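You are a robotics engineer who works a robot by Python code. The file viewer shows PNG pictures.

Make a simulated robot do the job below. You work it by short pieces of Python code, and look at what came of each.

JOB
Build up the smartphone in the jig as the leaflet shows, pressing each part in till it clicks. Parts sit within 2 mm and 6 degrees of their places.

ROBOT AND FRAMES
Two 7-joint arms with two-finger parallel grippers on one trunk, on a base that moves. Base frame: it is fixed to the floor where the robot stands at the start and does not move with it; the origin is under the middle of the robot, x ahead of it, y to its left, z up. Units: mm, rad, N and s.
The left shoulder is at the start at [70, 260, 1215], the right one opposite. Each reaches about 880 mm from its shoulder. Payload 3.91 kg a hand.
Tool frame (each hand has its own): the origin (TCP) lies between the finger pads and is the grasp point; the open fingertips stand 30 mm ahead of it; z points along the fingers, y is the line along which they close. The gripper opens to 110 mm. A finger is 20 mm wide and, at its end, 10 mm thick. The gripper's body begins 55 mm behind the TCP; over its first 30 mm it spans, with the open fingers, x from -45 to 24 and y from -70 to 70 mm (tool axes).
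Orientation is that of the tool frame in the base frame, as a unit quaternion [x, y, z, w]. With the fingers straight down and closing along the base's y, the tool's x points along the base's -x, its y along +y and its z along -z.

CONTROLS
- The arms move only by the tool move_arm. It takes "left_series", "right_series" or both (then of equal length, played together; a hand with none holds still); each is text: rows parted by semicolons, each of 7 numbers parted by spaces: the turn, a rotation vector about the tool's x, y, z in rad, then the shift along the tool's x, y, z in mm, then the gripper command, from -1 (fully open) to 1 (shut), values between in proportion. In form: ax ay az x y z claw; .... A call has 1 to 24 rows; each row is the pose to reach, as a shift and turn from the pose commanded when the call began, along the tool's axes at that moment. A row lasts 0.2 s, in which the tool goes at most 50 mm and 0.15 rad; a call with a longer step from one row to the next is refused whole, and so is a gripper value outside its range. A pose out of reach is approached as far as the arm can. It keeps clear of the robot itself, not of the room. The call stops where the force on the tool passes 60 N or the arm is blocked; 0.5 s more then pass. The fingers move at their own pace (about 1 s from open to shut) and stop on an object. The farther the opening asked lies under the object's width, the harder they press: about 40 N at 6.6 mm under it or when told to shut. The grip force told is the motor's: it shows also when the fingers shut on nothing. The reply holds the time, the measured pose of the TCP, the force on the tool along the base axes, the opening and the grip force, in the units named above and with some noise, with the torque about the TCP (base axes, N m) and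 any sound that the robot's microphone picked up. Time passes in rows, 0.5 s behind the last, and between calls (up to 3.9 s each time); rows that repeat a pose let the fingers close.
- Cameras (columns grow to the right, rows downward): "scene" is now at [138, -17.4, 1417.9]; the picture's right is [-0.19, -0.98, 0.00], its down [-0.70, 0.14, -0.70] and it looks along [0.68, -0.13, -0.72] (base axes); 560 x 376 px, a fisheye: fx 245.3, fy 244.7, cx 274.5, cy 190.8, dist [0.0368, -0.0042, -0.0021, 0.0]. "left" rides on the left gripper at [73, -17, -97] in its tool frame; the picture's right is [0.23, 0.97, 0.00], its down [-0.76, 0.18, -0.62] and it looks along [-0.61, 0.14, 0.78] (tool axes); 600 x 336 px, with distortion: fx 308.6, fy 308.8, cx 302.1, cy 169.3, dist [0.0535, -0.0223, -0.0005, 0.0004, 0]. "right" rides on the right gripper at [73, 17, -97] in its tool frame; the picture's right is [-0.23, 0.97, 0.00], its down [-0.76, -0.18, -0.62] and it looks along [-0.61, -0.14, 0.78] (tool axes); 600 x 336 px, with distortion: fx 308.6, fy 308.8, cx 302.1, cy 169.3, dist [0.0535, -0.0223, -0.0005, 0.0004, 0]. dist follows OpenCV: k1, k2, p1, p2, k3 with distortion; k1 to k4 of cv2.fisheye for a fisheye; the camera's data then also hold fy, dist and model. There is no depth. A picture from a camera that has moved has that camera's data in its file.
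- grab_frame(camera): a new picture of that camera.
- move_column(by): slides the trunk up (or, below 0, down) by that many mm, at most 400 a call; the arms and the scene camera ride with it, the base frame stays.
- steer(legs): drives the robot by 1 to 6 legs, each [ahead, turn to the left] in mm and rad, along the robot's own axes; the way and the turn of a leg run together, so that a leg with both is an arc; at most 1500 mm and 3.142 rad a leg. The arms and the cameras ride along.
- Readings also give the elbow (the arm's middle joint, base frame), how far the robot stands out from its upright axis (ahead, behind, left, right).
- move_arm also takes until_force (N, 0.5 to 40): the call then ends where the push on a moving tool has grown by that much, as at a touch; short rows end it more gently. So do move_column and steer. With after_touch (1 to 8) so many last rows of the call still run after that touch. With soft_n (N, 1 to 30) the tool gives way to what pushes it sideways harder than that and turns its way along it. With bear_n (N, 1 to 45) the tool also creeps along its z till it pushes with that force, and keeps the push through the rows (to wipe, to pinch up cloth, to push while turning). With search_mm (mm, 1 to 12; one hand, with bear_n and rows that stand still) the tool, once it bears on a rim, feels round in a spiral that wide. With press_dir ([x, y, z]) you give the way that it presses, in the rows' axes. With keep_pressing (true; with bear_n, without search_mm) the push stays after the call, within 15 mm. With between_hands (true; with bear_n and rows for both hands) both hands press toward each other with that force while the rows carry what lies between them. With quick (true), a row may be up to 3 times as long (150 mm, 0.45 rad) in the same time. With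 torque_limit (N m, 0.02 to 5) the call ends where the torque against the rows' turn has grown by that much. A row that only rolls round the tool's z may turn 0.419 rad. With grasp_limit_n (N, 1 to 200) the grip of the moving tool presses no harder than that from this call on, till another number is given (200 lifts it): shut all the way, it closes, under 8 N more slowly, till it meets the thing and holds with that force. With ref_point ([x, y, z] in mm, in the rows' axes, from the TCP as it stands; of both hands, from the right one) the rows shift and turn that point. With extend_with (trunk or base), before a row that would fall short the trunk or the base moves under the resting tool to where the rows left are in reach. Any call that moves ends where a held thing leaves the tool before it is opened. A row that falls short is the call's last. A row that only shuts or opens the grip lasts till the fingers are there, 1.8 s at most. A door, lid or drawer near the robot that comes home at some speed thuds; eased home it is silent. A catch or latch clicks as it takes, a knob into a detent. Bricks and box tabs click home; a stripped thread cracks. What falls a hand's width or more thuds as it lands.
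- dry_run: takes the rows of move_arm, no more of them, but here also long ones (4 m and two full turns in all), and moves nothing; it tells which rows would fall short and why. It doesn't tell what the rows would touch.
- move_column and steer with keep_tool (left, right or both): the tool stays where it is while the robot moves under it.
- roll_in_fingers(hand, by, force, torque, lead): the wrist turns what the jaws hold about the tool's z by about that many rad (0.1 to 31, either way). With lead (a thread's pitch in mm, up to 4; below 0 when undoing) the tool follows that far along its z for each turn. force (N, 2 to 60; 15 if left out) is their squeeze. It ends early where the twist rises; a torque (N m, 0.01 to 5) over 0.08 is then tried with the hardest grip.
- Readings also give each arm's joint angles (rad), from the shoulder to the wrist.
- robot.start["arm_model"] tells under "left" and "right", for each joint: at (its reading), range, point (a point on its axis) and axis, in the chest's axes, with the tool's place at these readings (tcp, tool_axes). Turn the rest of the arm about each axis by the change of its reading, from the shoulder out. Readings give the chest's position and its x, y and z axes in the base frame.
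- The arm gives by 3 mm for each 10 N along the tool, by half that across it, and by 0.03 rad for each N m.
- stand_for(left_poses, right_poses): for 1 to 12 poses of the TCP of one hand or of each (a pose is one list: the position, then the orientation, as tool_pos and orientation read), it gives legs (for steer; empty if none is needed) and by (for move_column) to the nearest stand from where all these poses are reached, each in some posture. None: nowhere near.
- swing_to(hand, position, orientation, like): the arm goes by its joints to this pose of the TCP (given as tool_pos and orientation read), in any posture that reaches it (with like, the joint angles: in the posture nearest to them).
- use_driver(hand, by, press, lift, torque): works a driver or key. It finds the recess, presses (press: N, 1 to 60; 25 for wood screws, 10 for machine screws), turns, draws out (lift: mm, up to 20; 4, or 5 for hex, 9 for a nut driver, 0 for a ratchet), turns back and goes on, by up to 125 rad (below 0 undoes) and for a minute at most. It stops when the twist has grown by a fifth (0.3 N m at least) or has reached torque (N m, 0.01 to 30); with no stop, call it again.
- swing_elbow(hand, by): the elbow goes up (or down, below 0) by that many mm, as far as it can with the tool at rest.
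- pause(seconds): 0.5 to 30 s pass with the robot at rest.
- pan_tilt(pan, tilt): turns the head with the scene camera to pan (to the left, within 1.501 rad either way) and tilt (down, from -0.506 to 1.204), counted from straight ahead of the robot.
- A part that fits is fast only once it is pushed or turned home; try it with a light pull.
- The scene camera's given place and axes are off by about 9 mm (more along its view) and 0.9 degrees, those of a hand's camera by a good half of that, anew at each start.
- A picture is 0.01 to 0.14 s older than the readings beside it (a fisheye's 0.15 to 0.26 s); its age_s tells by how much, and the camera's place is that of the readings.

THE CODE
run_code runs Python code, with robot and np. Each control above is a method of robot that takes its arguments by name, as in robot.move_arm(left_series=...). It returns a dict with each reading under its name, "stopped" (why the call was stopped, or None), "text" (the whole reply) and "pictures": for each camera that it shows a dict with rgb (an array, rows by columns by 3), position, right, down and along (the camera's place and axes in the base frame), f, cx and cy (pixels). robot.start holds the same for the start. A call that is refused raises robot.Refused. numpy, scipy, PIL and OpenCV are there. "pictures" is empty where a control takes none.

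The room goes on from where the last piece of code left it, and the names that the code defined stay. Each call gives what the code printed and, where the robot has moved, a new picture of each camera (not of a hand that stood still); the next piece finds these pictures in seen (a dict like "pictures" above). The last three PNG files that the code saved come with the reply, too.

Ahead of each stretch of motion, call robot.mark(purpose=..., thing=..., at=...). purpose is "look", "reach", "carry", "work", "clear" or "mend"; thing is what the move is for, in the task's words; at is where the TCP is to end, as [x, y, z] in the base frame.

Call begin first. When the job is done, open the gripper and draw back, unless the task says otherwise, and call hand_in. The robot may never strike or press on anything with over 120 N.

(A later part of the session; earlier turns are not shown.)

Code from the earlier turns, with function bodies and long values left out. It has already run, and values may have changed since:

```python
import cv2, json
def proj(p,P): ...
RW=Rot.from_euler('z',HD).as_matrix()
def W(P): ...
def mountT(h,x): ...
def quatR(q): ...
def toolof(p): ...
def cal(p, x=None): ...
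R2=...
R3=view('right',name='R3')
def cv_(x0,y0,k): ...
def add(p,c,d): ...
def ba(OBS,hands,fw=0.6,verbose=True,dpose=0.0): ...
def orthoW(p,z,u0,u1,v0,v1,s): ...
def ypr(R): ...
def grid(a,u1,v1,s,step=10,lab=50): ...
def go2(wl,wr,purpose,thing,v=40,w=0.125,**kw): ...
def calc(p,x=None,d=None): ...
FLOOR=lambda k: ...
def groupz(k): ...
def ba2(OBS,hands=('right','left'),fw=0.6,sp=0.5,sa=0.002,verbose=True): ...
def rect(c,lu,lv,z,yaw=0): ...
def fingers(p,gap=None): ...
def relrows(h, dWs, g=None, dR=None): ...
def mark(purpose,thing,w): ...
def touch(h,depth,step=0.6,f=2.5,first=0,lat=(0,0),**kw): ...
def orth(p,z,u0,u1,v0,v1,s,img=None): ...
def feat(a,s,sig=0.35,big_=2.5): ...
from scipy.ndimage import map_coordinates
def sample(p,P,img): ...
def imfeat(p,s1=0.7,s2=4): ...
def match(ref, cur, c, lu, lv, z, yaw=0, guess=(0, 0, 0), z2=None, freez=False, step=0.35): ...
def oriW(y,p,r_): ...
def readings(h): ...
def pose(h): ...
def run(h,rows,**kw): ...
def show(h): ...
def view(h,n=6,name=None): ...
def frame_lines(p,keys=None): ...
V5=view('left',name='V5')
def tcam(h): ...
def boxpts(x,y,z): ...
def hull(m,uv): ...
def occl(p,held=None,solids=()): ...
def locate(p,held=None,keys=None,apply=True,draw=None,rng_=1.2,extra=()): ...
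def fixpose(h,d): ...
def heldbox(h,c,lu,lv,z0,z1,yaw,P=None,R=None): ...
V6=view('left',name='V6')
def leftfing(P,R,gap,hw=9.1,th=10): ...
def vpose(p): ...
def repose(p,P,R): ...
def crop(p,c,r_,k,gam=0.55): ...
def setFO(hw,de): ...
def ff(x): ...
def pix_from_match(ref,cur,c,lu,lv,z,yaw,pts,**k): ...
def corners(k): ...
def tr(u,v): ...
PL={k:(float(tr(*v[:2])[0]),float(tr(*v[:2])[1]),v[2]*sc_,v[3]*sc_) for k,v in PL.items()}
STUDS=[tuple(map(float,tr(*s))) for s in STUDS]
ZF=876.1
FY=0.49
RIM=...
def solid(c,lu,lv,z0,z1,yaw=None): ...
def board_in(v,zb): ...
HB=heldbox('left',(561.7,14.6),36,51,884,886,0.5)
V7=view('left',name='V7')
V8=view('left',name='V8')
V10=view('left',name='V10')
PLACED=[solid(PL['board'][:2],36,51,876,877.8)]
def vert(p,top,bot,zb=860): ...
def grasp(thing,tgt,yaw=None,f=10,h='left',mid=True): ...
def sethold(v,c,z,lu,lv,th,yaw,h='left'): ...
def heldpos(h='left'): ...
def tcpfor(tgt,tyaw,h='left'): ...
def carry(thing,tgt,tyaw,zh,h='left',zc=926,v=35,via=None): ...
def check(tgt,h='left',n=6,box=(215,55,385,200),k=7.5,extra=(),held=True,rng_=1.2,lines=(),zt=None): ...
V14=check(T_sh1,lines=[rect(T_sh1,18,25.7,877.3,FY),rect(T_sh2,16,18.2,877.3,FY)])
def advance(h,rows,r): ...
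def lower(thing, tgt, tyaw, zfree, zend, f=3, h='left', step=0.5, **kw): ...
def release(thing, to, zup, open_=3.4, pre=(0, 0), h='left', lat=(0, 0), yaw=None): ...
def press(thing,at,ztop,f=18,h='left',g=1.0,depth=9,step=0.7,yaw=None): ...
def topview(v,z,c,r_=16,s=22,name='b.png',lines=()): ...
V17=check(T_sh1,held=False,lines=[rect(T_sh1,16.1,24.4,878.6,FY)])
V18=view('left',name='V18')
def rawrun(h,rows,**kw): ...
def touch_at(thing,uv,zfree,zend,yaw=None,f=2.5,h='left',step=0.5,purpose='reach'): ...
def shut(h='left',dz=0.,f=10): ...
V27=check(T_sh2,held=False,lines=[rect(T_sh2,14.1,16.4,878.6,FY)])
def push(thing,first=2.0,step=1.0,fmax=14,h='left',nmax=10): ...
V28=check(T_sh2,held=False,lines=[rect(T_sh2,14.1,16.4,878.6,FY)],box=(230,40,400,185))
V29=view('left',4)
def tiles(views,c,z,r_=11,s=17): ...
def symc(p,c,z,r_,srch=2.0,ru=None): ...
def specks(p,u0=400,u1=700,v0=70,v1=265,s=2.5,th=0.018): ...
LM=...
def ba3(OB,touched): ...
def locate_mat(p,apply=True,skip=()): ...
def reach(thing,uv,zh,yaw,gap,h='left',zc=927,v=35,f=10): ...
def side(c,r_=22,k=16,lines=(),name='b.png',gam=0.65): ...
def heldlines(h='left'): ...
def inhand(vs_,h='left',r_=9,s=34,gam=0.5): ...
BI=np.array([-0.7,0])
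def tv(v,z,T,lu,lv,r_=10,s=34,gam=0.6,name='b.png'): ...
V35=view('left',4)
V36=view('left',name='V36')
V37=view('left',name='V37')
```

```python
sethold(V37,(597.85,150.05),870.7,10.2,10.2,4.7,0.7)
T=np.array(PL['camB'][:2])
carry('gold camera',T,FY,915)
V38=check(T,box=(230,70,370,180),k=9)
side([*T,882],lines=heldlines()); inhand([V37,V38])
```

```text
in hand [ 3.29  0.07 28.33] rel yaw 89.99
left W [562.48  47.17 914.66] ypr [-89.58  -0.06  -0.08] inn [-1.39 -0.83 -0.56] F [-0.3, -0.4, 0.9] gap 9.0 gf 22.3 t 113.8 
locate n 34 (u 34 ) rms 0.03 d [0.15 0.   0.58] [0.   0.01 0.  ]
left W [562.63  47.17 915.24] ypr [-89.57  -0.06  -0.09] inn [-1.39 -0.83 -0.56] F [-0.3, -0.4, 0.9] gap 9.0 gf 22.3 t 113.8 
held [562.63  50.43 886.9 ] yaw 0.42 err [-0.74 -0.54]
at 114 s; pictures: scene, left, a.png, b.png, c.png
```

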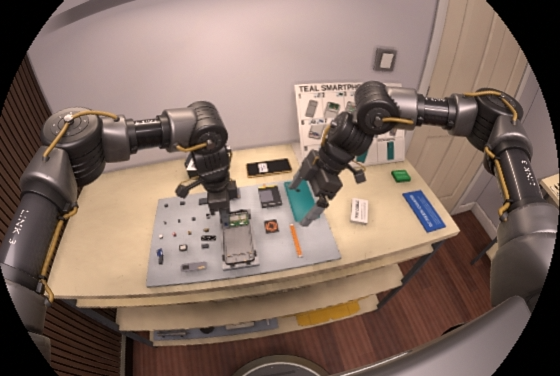

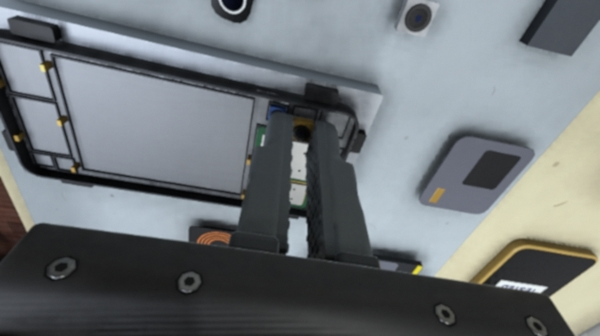

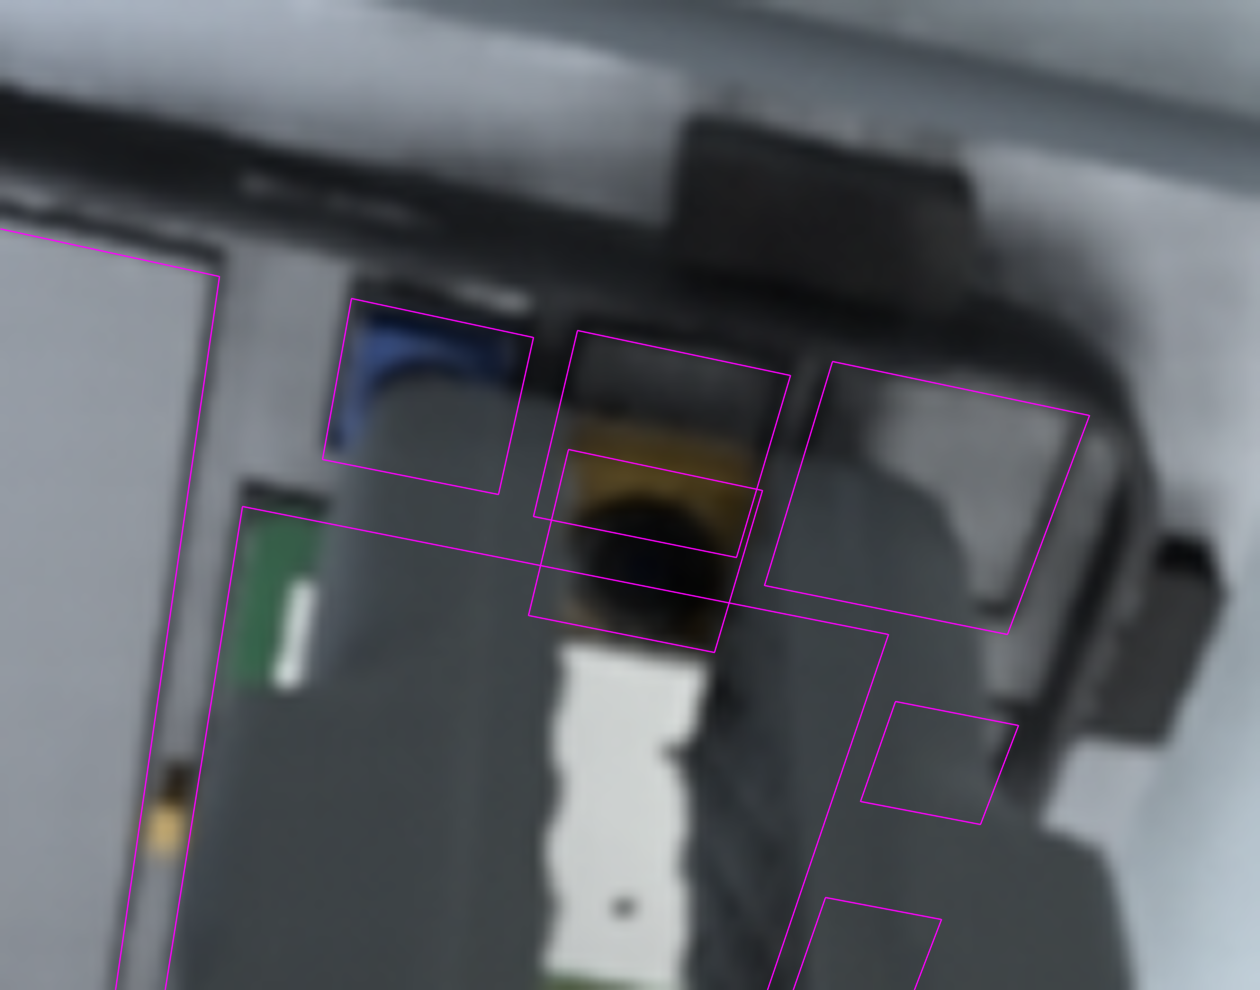

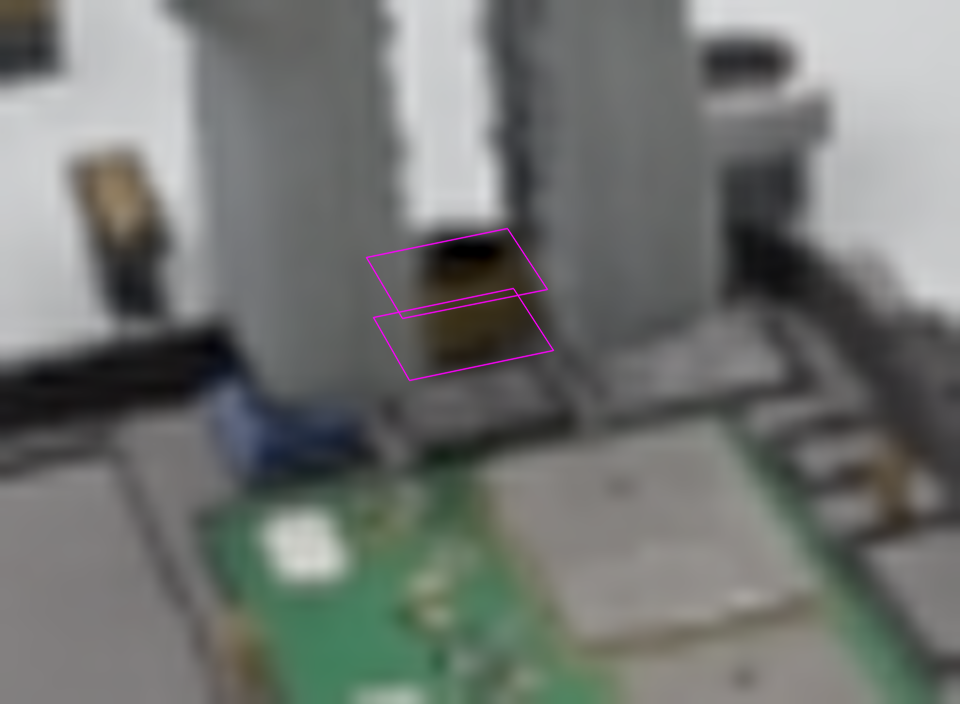

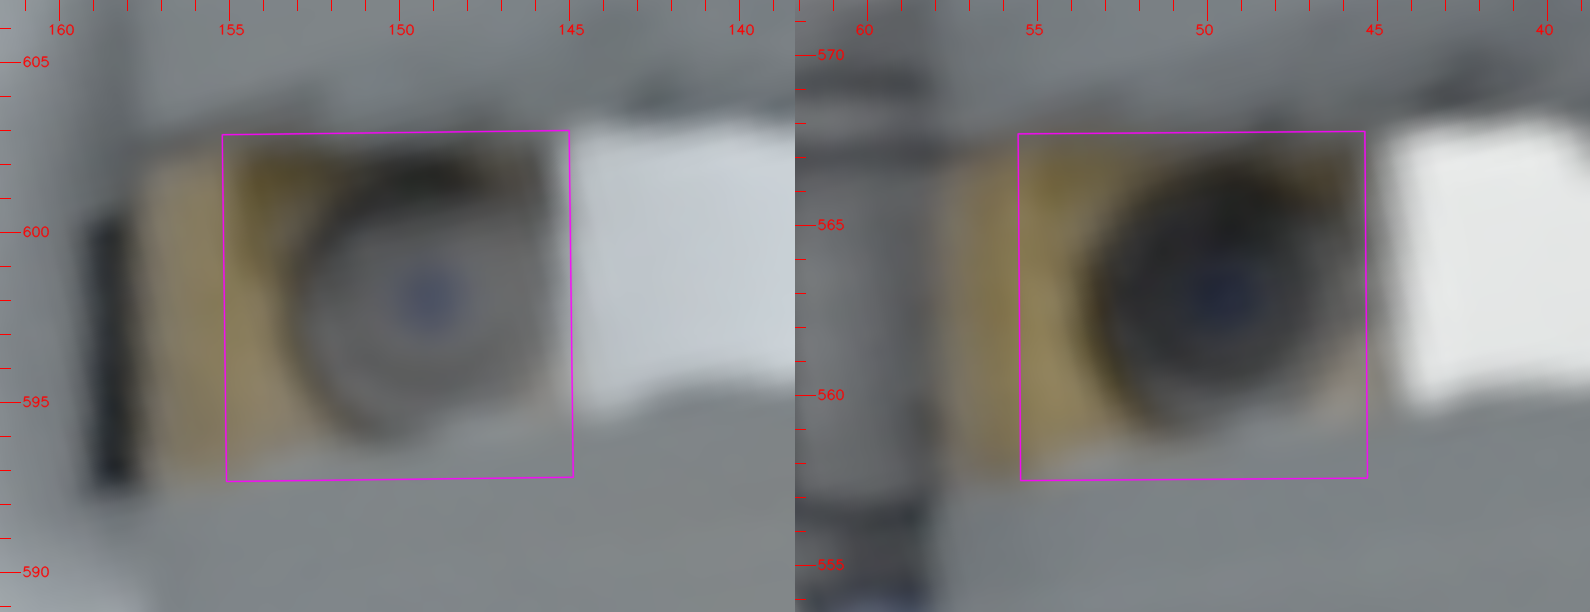

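```python
_locate=locate
def locate(p,held=None,keys=None,apply=True,draw=None,rng_=1.0,extra=()):
    p.pop('d',None)
    sol=RIM+[solid(s,3.4,3.4,875,880.5) for s in STUDS]+PLACED+list(extra); m=occl(p,held,sol)
    g=np.log(p['f32'].mean(2)+10); dg=cv2.GaussianBlur(g,(0,0),0.8)-cv2.GaussianBlur(g,(0,0),2.5); c=calc(p); off=np.zeros(3)
    for ax in (0,1):
        A=[]
        for k,v in PL.items():
            if k in('motor','red'): continue
            r_=rect(v[:2],v[2],v[3],ZF,FY)
            for i in ((0,2) if ax==0 else (1,3)): A+=list(np.linspace(r_[i],r_[i+1],int(np.linalg.norm(r_[i+1]-r_[i])/1.5)))
        A=np.array(A); uv=proj(c,A); ok=(uv[:,0]>8)&(uv[:,0]<591)&(uv[:,1]>8)&(uv[:,1]<327); A=A[ok]; uv=uv[ok]; A=A[m[uv[:,1].astype(int),uv[:,0].astype(int)]==0]
        if len(A)<8: continue
        os_=np.arange(-2.5,2.51,.1); sc=[np.clip(map_coordinates(dg,proj(c,A+np.eye(3)[ax]*o)[:,::-1].T,order=1),-.15,.15).mean()+0.002*abs(o) for o in os_]; off[ax]=-os_[int(np.argmin(sc))]
    P,R=toolof(p); repose(p,P+RW@off,R)
    d=_locate(p,held,keys,False,None,rng_,extra)
    if d is None: repose(p,P,R); return None
    repose(p,P,R); d=d+np.r_[off,0,0,0]; p['d']=d; print('  coarse',off[:2],'total',d[:3])
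    if apply: fixpose(p['hand'],d)
    return d
V38=check(T,box=(230,70,370,180),k=9)
```

```text
locate n 52 (u 35 ) rms 0.07 d [0.02 0.07 0.06] [ 0.04 -0.02 -0.06]
  coarse [-0.  -0.9] total [ 0.02 -0.83  0.06]
left W [562.65  46.34 915.3 ] ypr [-89.63  -0.02  -0.07] inn [-1.39 -0.83 -0.56] F [-0.3, -0.4, 0.9] gap 9.0 gf 22.3 t 113.8 
held [562.66  49.62 886.97] yaw 0.36 err [-0.71 -1.35]
at 114 s; pictures: a.png
```

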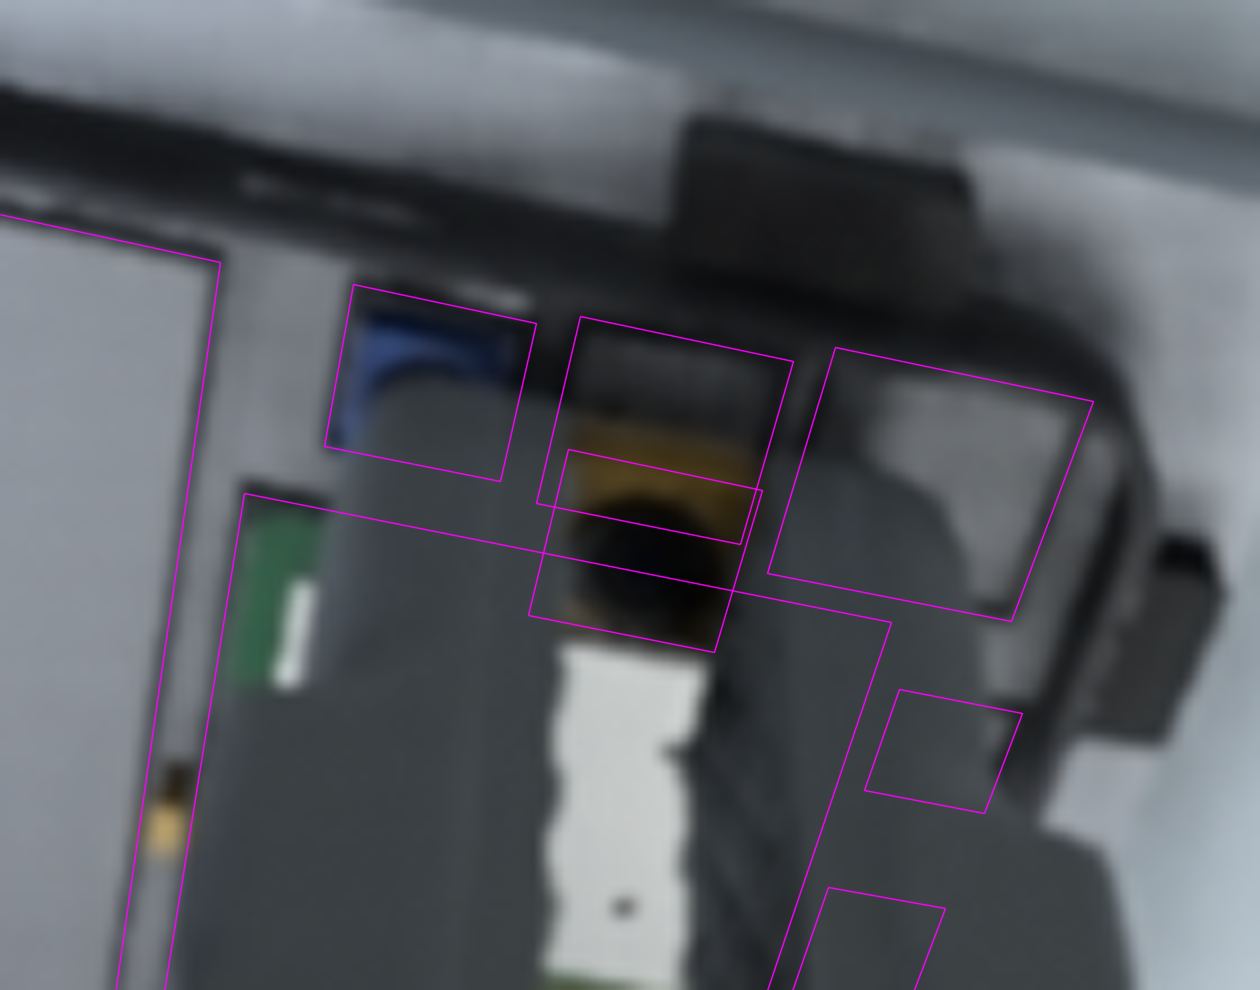

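```python
def occl(p,held=None,solids=()):
    h=p['hand']; m=np.zeros((336,600),np.uint8); t=tcam(h); g=p['gap']/2
    for s in(-1,1):
        hull(m,proj(t,boxpts((-10,10.5),(s*(g-.5),s*(g+11.5)),(30.5,0)))); hull(m,proj(t,boxpts((-12,13),(s*(g-.5),s*(g+17)),(8,-40))))
    hull(m,np.array([[0,240],[35,220],[600,290],[600,336],[0,336]] if h=='left' else [[0,266],[600,165],[600,336],[0,336]]))
    if held is not None: hull(m,proj(t,held))
    m=cv2.dilate(m,np.ones((7,7),np.uint8)); m2=np.zeros_like(m); c=calc(p)
    for sld in solids: hull(m2,proj(c,sld))
    return m|cv2.dilate(m2,np.ones((3,3),np.uint8))
def edge_res(p,held,placed):
    m=occl(p,held,RIM+[solid(s,3.4,3.4,875,880.5) for s in STUDS]+placed); g=cv2.GaussianBlur(np.log(p['f32'].mean(2)+10),(0,0),0.6); c=calc(p); out={}; offs=np.arange(-1.0,1.01,.05)
    for k,v in PL.items():
        r_=rect(v[:2],v[2],v[3],ZF,FY)
        for i in range(4):
            a,b=r_[i],r_[i+1]; L=np.linalg.norm(b-a); t=(b-a)/L; n=[[1,0,0],[0,1,0]][i%2]; n=np.array(n,float); es=[]
            for s in np.arange(2.2,L-2.1,1.5):
                q=a+t*s; u0=proj(c,q)[0]
                if not(5<u0[0]<594 and 5<u0[1]<330) or m[int(round(u0[1])),int(round(u0[0]))]: continue
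                uv=proj(c,(q+offs[:,None,None]*n+np.linspace(-1,1,5)[None,:,None]*t).reshape(-1,3)); pr=map_coordinates(g,[uv[:,1],uv[:,0]],order=3,prefilter=False).reshape(len(offs),5).mean(1); j=pr.argmin()
                if 2<j<len(offs)-3 and min(pr[0],pr[-1])-pr[j]>0.04: es.append(offs[j])
            if len(es)>=2: out[(k,'FRNL'[i])]=np.median(es)
    return out
acc={}
for v,hb in ((V5,HB),(V6,HB),(V7,HB),(V8,HB),(V10,None),(V14,None),(V17,None),(V18,None),(V27,None),(V28,None),(V29,None),(R2,None),(R3,None)):
    if v is V5: locate(V5,HB,apply=False)
    for k,e in edge_res(v,hb,[]).items(): acc.setdefault(k,[]).append((v['hand'][0],round(e,2)))
for k,e in acc.items(): print(k,'L %.2f'%np.median([x for h,x in e if h=='l'] or [np.nan]),len([1 for h,x in e if h=='l']),'sd %.2f'%np.std([x for h,x in e if h=='l'] or [0]),'R',[float(x) for h,x in e if h=='r'])
```

```text
locate n 118 (u 54 ) rms 0.11 d [0.61 0.86 1.57] [ 0.19 -0.04  0.12]
  coarse [-0.1 -1.3] total [ 0.51 -0.44  1.57]
('board', 'L') L -0.35 11 sd 0.14 R [0.2, 0.0]
('camA', 'F') L 0.00 11 sd 0.12 R [0.05, 0.35]
('camA', 'R') L 0.05 8 sd 0.06 R [0.05, 0.0]
('camA', 'N') L -0.10 11 sd 0.03 R [-0.05, -0.05]
('camB', 'F') L -0.05 11 sd 0.06 R [0.1, 0.1]
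('camB', 'R') L 0.05 11 sd 0.05 R [0.2, 0.0]
('camB', 'N') L 0.10 11 sd 0.03 R [0.15, 0.2]
('camB', 'L') L 0.00 10 sd 0.19 R [0.0, 0.0]
('camC', 'F') L -0.25 11 sd 0.04 R [-0.07, -0.15]
('camC', 'R') L 0.15 11 sd 0.07 R [0.35, 0.18]
('camC', 'N') L 0.20 11 sd 0.04 R [0.2, 0.25]
('camC', 'L') L -0.27 10 sd 0.06 R [-0.1, -0.15]
('batt', 'F') L 0.05 11 sd 0.06 R [0.0, 0.05]
('batt', 'R') L 0.00 11 sd 0.01 R [0.35, -0.1]
('batt', 'N') L 0.00 11 sd 0.01 R [0.0]
('batt', 'L') L 0.05 10 sd 0.03 R [0.45, 0.1]
('spk', 'F') L 0.00 10 sd 0.02 R [-0.05]
('spk', 'R') L -0.70 9 sd 0.05 R [0.0]
('spk', 'L') L 0.30 5 sd 0.07 R [0.2]
('sub', 'F') L 0.00 11 sd 0.02 R [0.0]
('sub', 'R') L -0.46 2 sd 0.04 R [-0.2]
('sub', 'N') L -0.20 8 sd 0.05 R []
('sub', 'L') L 0.50 9 sd 0.06 R []
('motor', 'N') L -0.20 11 sd 0.05 R [-0.67]
('board', 'F') L -0.10 7 sd 0.10 R [0.2, 0.3]
('front', 'R') L 0.05 5 sd 0.08 R [0.05]
('front', 'L') L -0.05 6 sd 0.04 R [-0.1]
('board', 'N') L 0.38 3 sd 0.02 R [-0.1, 0.05]
('camA', 'L') L 0.33 3 sd 0.04 R [0.2]
('ear', 'N') L -0.18 2 sd 0.23 R []
('motor', 'L') L 0.53 1 sd 0.00 R []
('ear', 'R') L -0.05 2 sd 0.00 R [0.05]
('red', 'R') L -0.25 1 sd 0.00 R []
('front', 'N') L -0.60 1 sd 0.00 R []
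('red', 'L') L 0.45 1 sd 0.00 R []
('board', 'R') L nan 0 sd 0.00 R [-0.4]
('spk', 'N') L nan 0 sd 0.00 R [-0.22]
('red', 'F') L nan 0 sd 0.00 R [0.25]
at 114 s; pictures: none, as the robot has not moved
```

```python
PL['camC']=(PL['camC'][0],PL['camC'][1]-0.03,9.45,9.5)
V38=check(T,box=(230,70,370,180),k=9)
```

```text
locate n 107 (u 40 ) rms 0.09 d [-0.03 -0.32 -0.07] [ 0.21  0.02 -0.04]
  coarse [-0.  -0.1] total [-0.03 -0.42 -0.07]
left W [562.62  45.91 915.23] ypr [-89.67   0.19  -0.09] inn [-1.39 -0.83 -0.56] F [-0.3, -0.4, 0.9] gap 9.0 gf 22.3 t 113.8 
held [562.63  49.29 886.91] yaw 0.32 err [-0.74 -1.68]
at 114 s; pictures: a.png
```

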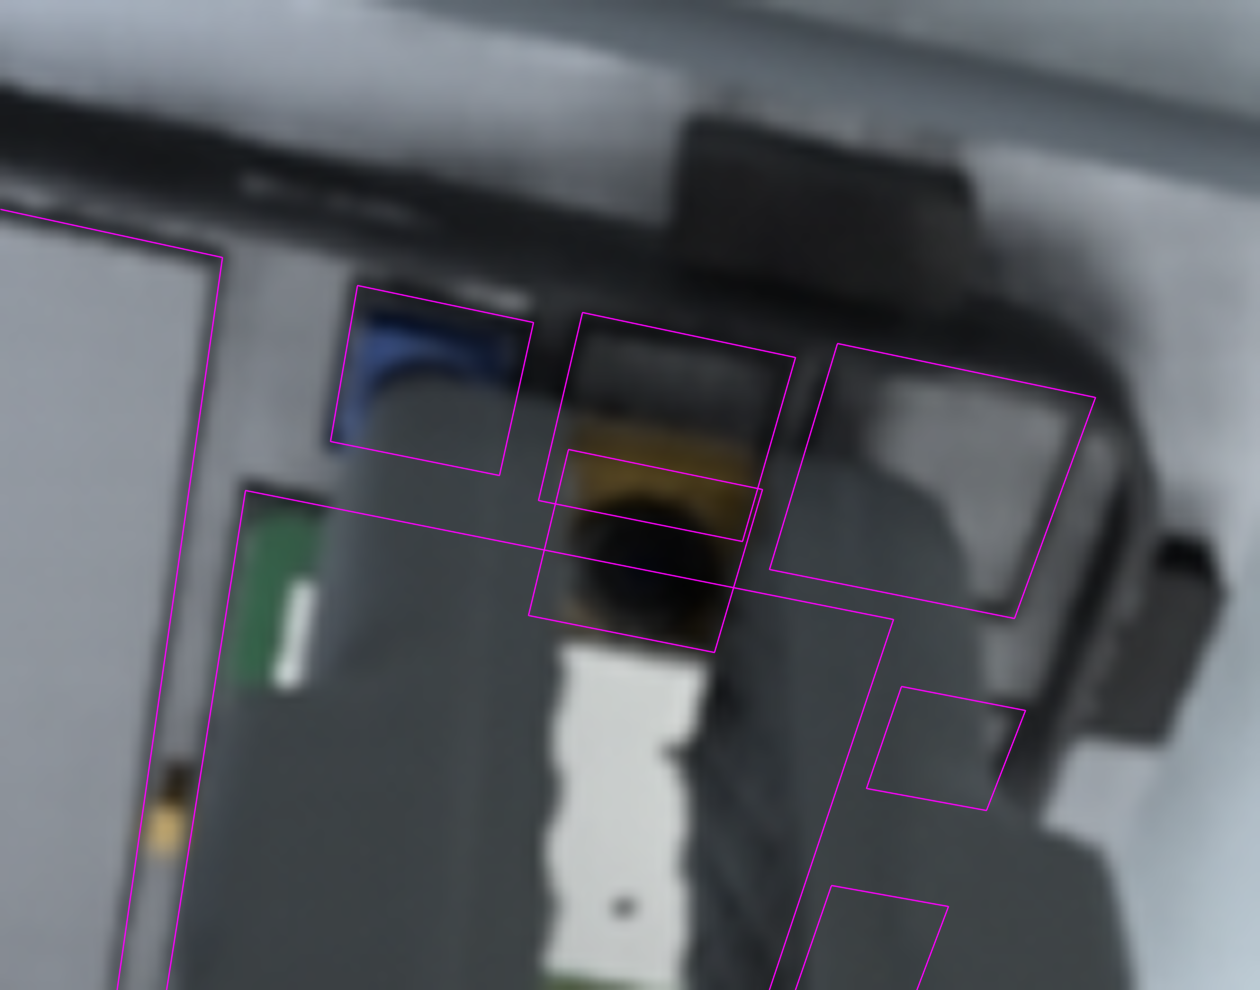

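```python
lower('gold camera',T+BI*0.8,FY,882.5,875)
V39=check(T,box=(230,70,370,180),k=9)
```

```text
left W [562.71  47.92 910.11] ypr [-89.55  -0.03  -0.05] inn [-0.32  1.26 -0.1 ] F [-0.2, -0.1, 0.1] gap 9.0 gf 22.3 t 116.0 STOP stopped in row 8 (left hand): the force on the tool changed 
locate n 99 (u 35 ) rms 0.06 d [ 0.1  -0.29  0.37] [ 0.19  0.07 -0.22]
  coarse [-0.5 -0. ] total [-0.4  -0.29  0.37]
left W [562.32  47.63 910.48] ypr [-89.77   0.16  -0.11] inn [-0.32  1.26 -0.1 ] F [-0.2, -0.1, 0.1] gap 9.0 gf 22.3 t 116.0 STOP stopped in row 8 (left hand): the force on the tool changed 
held [562.32  51.   882.15] yaw 0.22 err [-1.05  0.03]
at 116 s; pictures: scene, left, a.png
```

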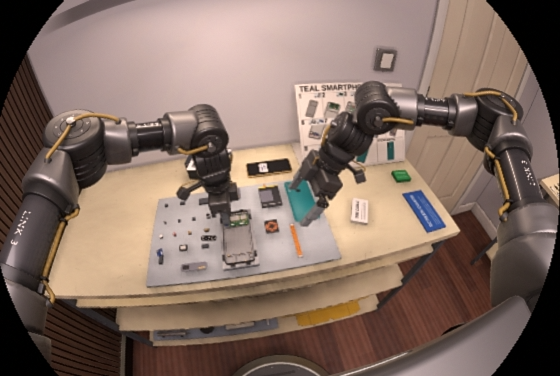

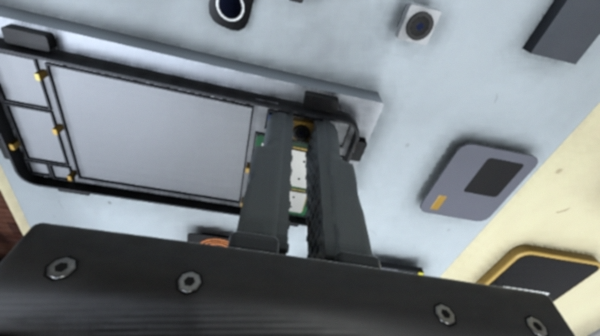

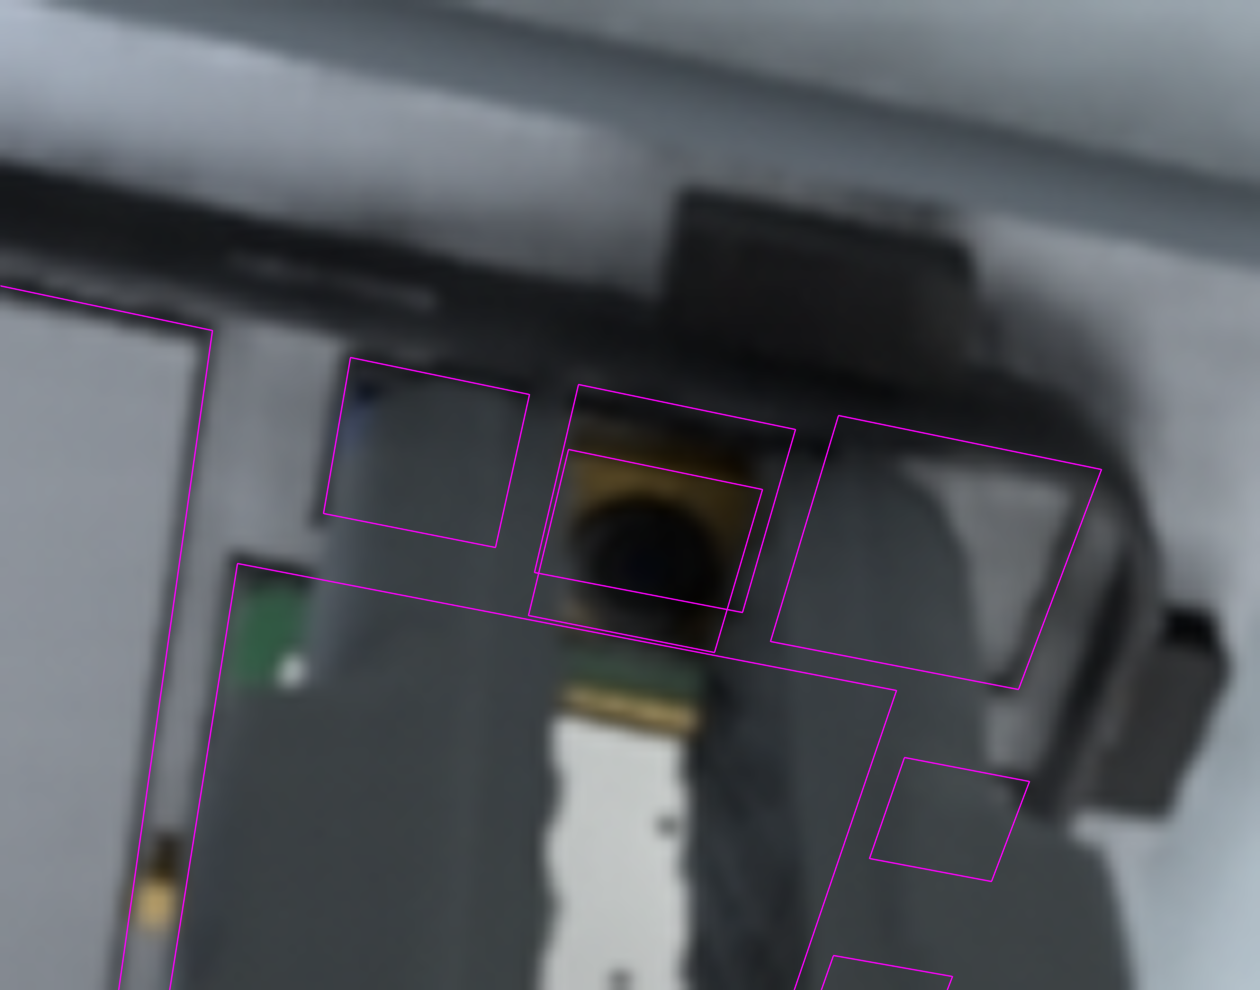

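```python
def align(thing,T,h='left',tol=0.4,nmax=2,lift=0.4,gain=0.9,**kw):
    v=None
    for i in range(nmax):
        e=np.array(T[:2])-heldpos(h)[0][:2]
        if np.abs(e).max()<=tol: break
        e=e*gain; mark('carry',thing,W(pose(h)[0])+[*e,0]); z=lift if i==0 else 0
        run(h,relrows(h,[[*(e*.5),z],[*e,z]])); v=check(T,h=h,n=4,**kw)
    return v
align('gold camera',T,box=(230,70,370,180),k=9)
if np.abs(heldpos()[0][:2]-T).max()<0.6:
    release('gold camera',(563,47.8),888,open_=4.5)
    PLACED.append(solid(T,10.5,10.5,876,882.3))
    V40=check(T,held=False,box=(230,60,370,170),k=9); tv(V40,880.6,T,10.2,10.2)
```

```text
locate n 101 (u 36 ) rms 0.05 d [0.11 0.01 0.41] [ 0.09  0.04 -0.03]
  coarse [ 0.3 -0.4] total [ 0.41 -0.39  0.41]
left W [563.74  47.33 911.26] ypr [-89.8    0.18  -0.17] inn [ 0.39  0.68 -0.15] F [-0.4, 0.4, -0.2] gap 9.0 gf 22.1 t 116.7 
held [563.71  50.71 882.94] yaw 0.19 err [ 0.34 -0.26]
left W [562.99  48.02 917.73] ypr [-89.7    0.12  -0.19] inn [-0.06  1.13 -1.42] F [-0.4, -0.7, -1.0] gap 13.0 gf 0.0 t 118.2 
locate n 97 (u 34 ) rms 0.05 d [-0.25  0.14 -0.42] [0.04 0.01 0.35]
  coarse [ 0.3 -0.2] total [ 0.05 -0.06 -0.42]
left W [563.04  47.96 917.31] ypr [-89.35   0.17  -0.19] inn [-0.06  1.13 -1.42] F [-0.4, -0.7, -1.0] gap 13.0 gf 0.0 t 118.2
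at 118 s; pictures: scene, left, a.png, b.png
```

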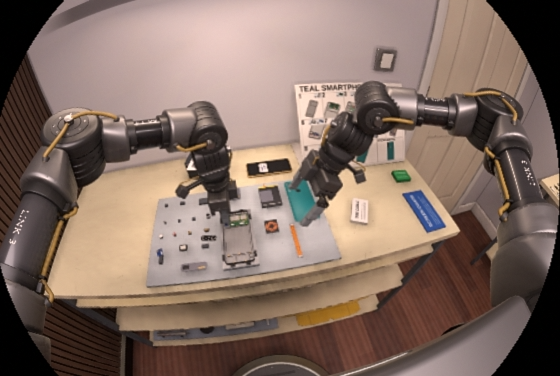

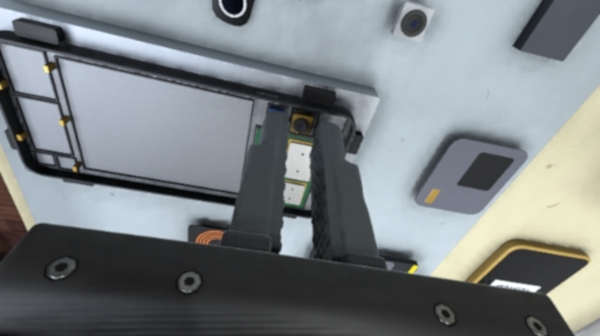

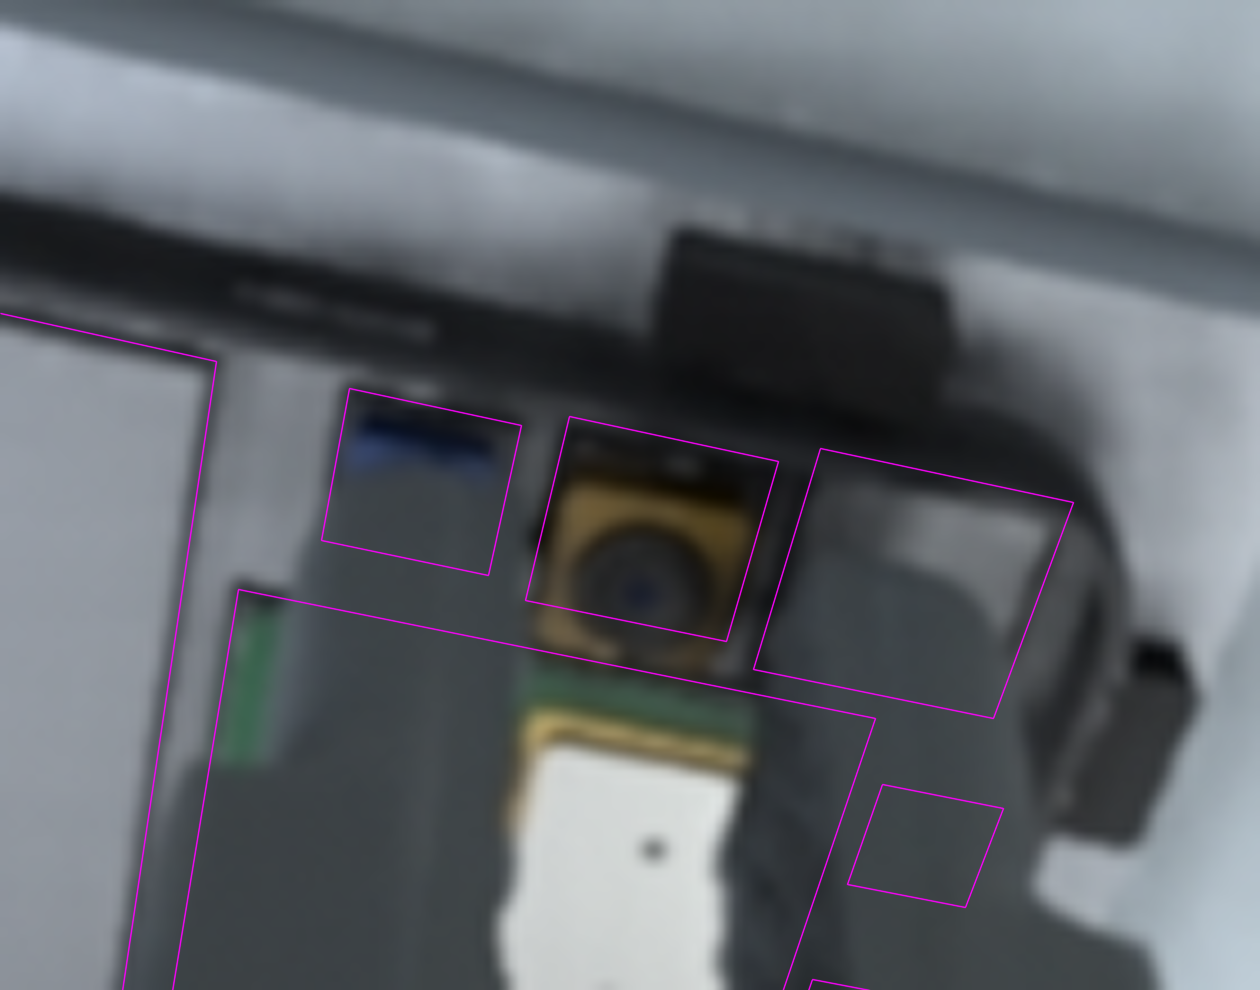

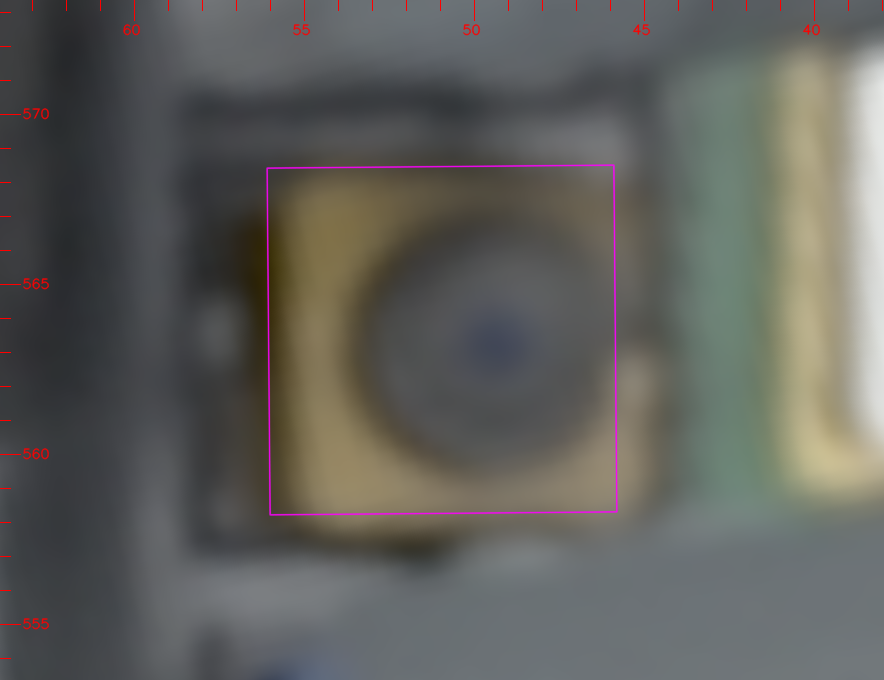

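```python
r2=press('gold camera',(567.3,47.8),881.3,f=11,depth=10,step=0.6)
V41=view('left',4); locate(V41,None,apply=False); print(W(vpose(V41)[0]))
```

```text
>> heard: snap
left W [567.09  48.   909.26] ypr [-89.35   0.17  -0.19] inn [-0.98  0.93  1.15] F [0.3, -0.8, -0.6] gap 0.0 gf 19.6 t 122.3 STOP stopped in row 17 (left hand): the force on the tool changed
locate n 120 (u 54 ) rms 0.05 d [0.85 1.14 1.79] [ 0.07  0.03 -0.03]
  coarse [-0.4 -1.4] total [ 0.45 -0.26  1.79]
[567.54  47.74 911.05]
at 122 s; pictures: scene, left
```

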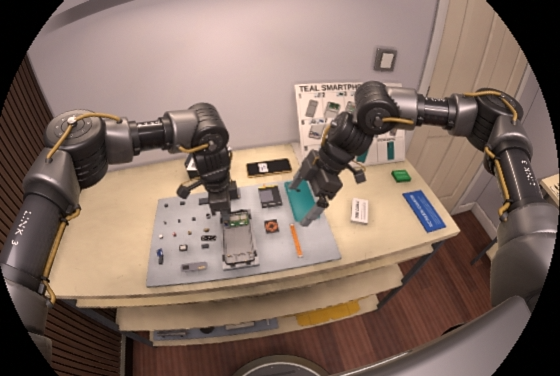

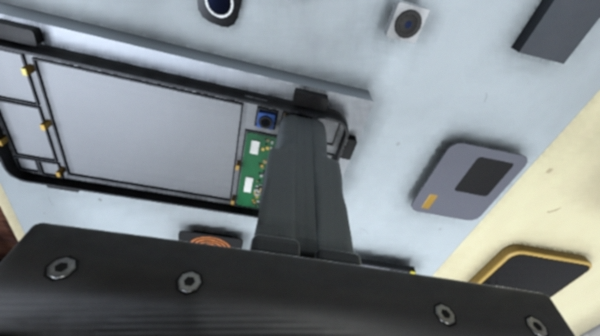

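```python
fixpose('left',V41['d']*np.array([.5,.5,1,0,0,0]))
reach('silver camera',(597.9,104.3),907.5,-89.6,21,zc=924)
V42=view('left',name='V42'); LM.pop('camA',None); locate_mat(V42); show('left')
tv(V42,871.0,(597.9,104.3),13,13,r_=12,s=28);
```

```text
left W [597.68 104.8  906.95] ypr [-89.68  -0.05   0.07] inn [-0.54  1.2  -1.32] F [-0.3, 0.6, -0.4] gap 21.1 gf 0.0 t 123.4 
mat fix: dust 1 marks 3 rms 0.17 d [ 0.23  0.66 -1.35] [ 0.01 -0.03 -0.12] sd [0.15 0.14 0.25]
left W [597.91 105.46 905.6 ] ypr [-89.8   -0.05   0.1 ] inn [-0.54  1.2  -1.32] F [-0.3, 0.6, -0.4] gap 21.1 gf 0.0 t 123.4
at 123 s; pictures: scene, left, b.png
```

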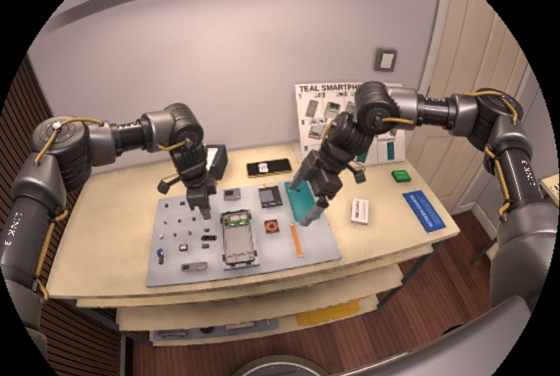

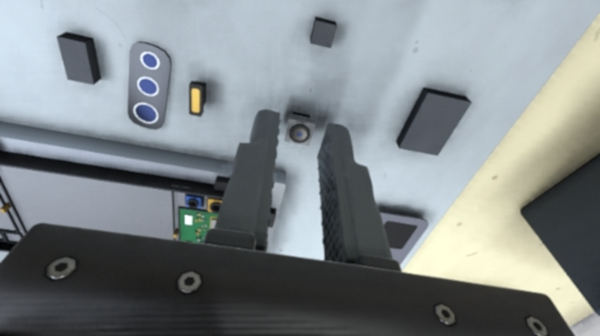

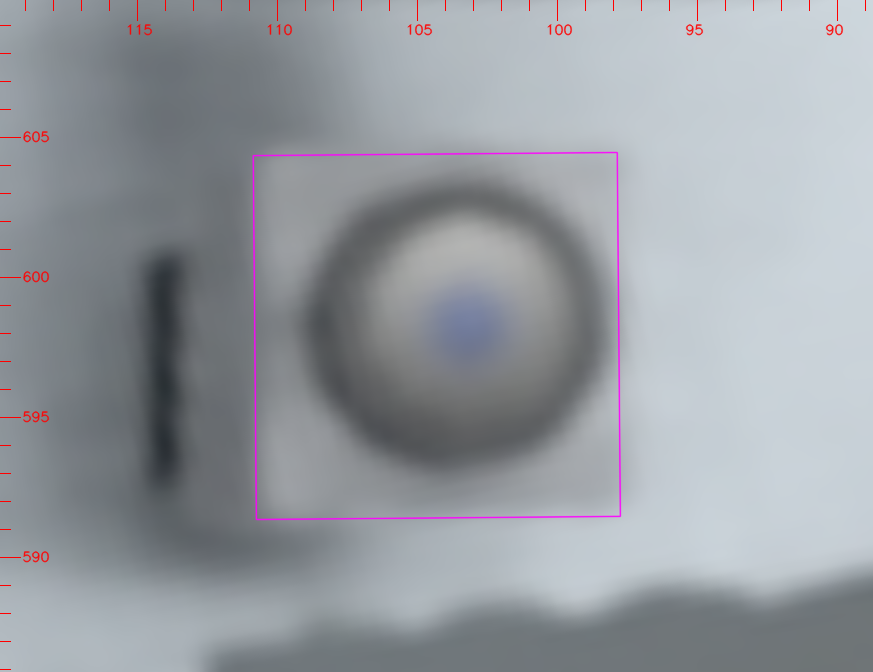

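```python
grasp('silver camera',[597.6,104.1,898.9],yaw=-89.6,f=7)
V43=view('left',name='V43'); locate_mat(V43); show('left')
tv(V43,871.0,(598,104.1),13,13,r_=12,s=28,gam=0.6);
```

```text
left W [597.83 104.23 898.95] ypr [-89.53  -0.01   0.07] inn [0.85 0.47 0.19] F [-0.2, -0.2, -0.1] gap 12.4 gf 6.3 t 125.3 
mat fix: dust 2 marks 3 rms 0.17 d [0.06 0.04 0.26] [-0.    0.01  0.2 ] sd [0.12 0.12 0.19]
left W [597.89 104.26 899.21] ypr [-89.33  -0.02   0.07] inn [0.85 0.47 0.19] F [-0.2, -0.2, -0.1] gap 12.4 gf 6.3 t 125.3
at 125 s; pictures: scene, left, b.png
```

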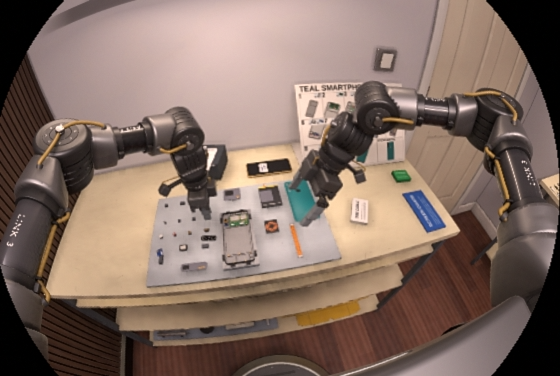

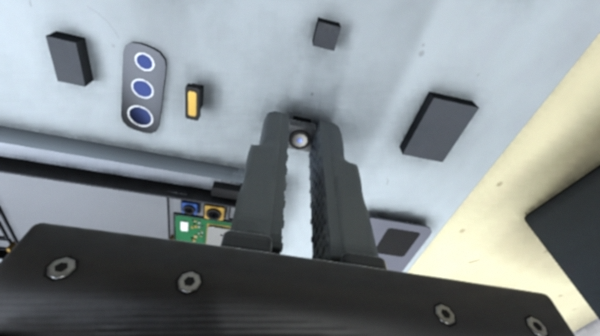

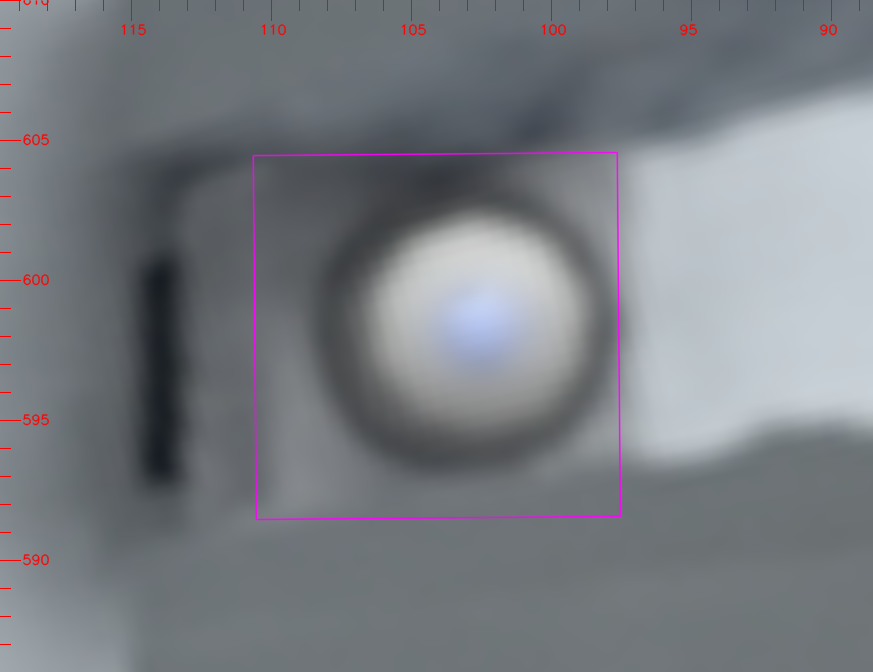

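```python
sethold(V43,(598.0,103.65),871.0,13,13,5,0.6)
T=np.array(PL['camA'][:2])
carry('silver camera',T,FY,917,zc=924)
V44=check(T,box=(230,70,370,180),k=9)
if np.abs(heldpos()[0][:2]-T).max()<2.5:
    lower('silver camera',T+BI*0.5,FY,884,877)
    V45=check(T,box=(230,70,370,180),k=9); inhand([V43,V45],r_=10,s=30)
```

```text
in hand [-0.61  0.07 28.21] rel yaw 89.93
left W [578.08  52.04 917.11] ypr [-89.52   0.01  -0.06] inn [-0.77  1.03  0.27] F [0.2, -0.2, 0.2] gap 12.5 gf 6.0 t 126.5 
locate n 116 (u 48 ) rms 0.06 d [ 0.28 -0.32  0.47] [ 0.27  0.16 -0.22]
  coarse [-0.6 -0.5] total [-0.32 -0.82  0.47]
left W [577.76  51.23 917.58] ypr [-89.74   0.28  -0.22] inn [-0.77  1.03  0.27] F [0.2, -0.2, 0.2] gap 12.5 gf 6.0 t 126.5 
held [577.72  50.76 889.36] yaw 0.19 err [-0.75 -0.25]
left W [577.95  51.73 911.5 ] ypr [-89.41  -0.11   0.03] inn [-0.45  0.57 -0.14] F [-0.2, 0.6, 0.6] gap 12.5 gf 6.5 t 128.6 STOP stopped in row 8 (left hand): the force on the tool changed 
locate n 114 (u 46 ) rms 0.05 d [0.12 0.4  0.52] [-0.06 -0.    0.04]
  coarse [ 0.6 -1.7] total [ 0.72 -1.3   0.52]
left W [578.67  50.43 912.01] ypr [-89.37  -0.18   0.03] inn [-0.45  0.57 -0.14] F [-0.2, 0.6, 0.6] gap 12.5 gf 6.5 t 128.6 STOP stopped in row 8 (left hand): the force on the tool changed 
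held [578.77  49.74 883.8 ] yaw 0.56 err [ 0.3  -1.27]
at 129 s; pictures: scene, left, a.png, c.png
```

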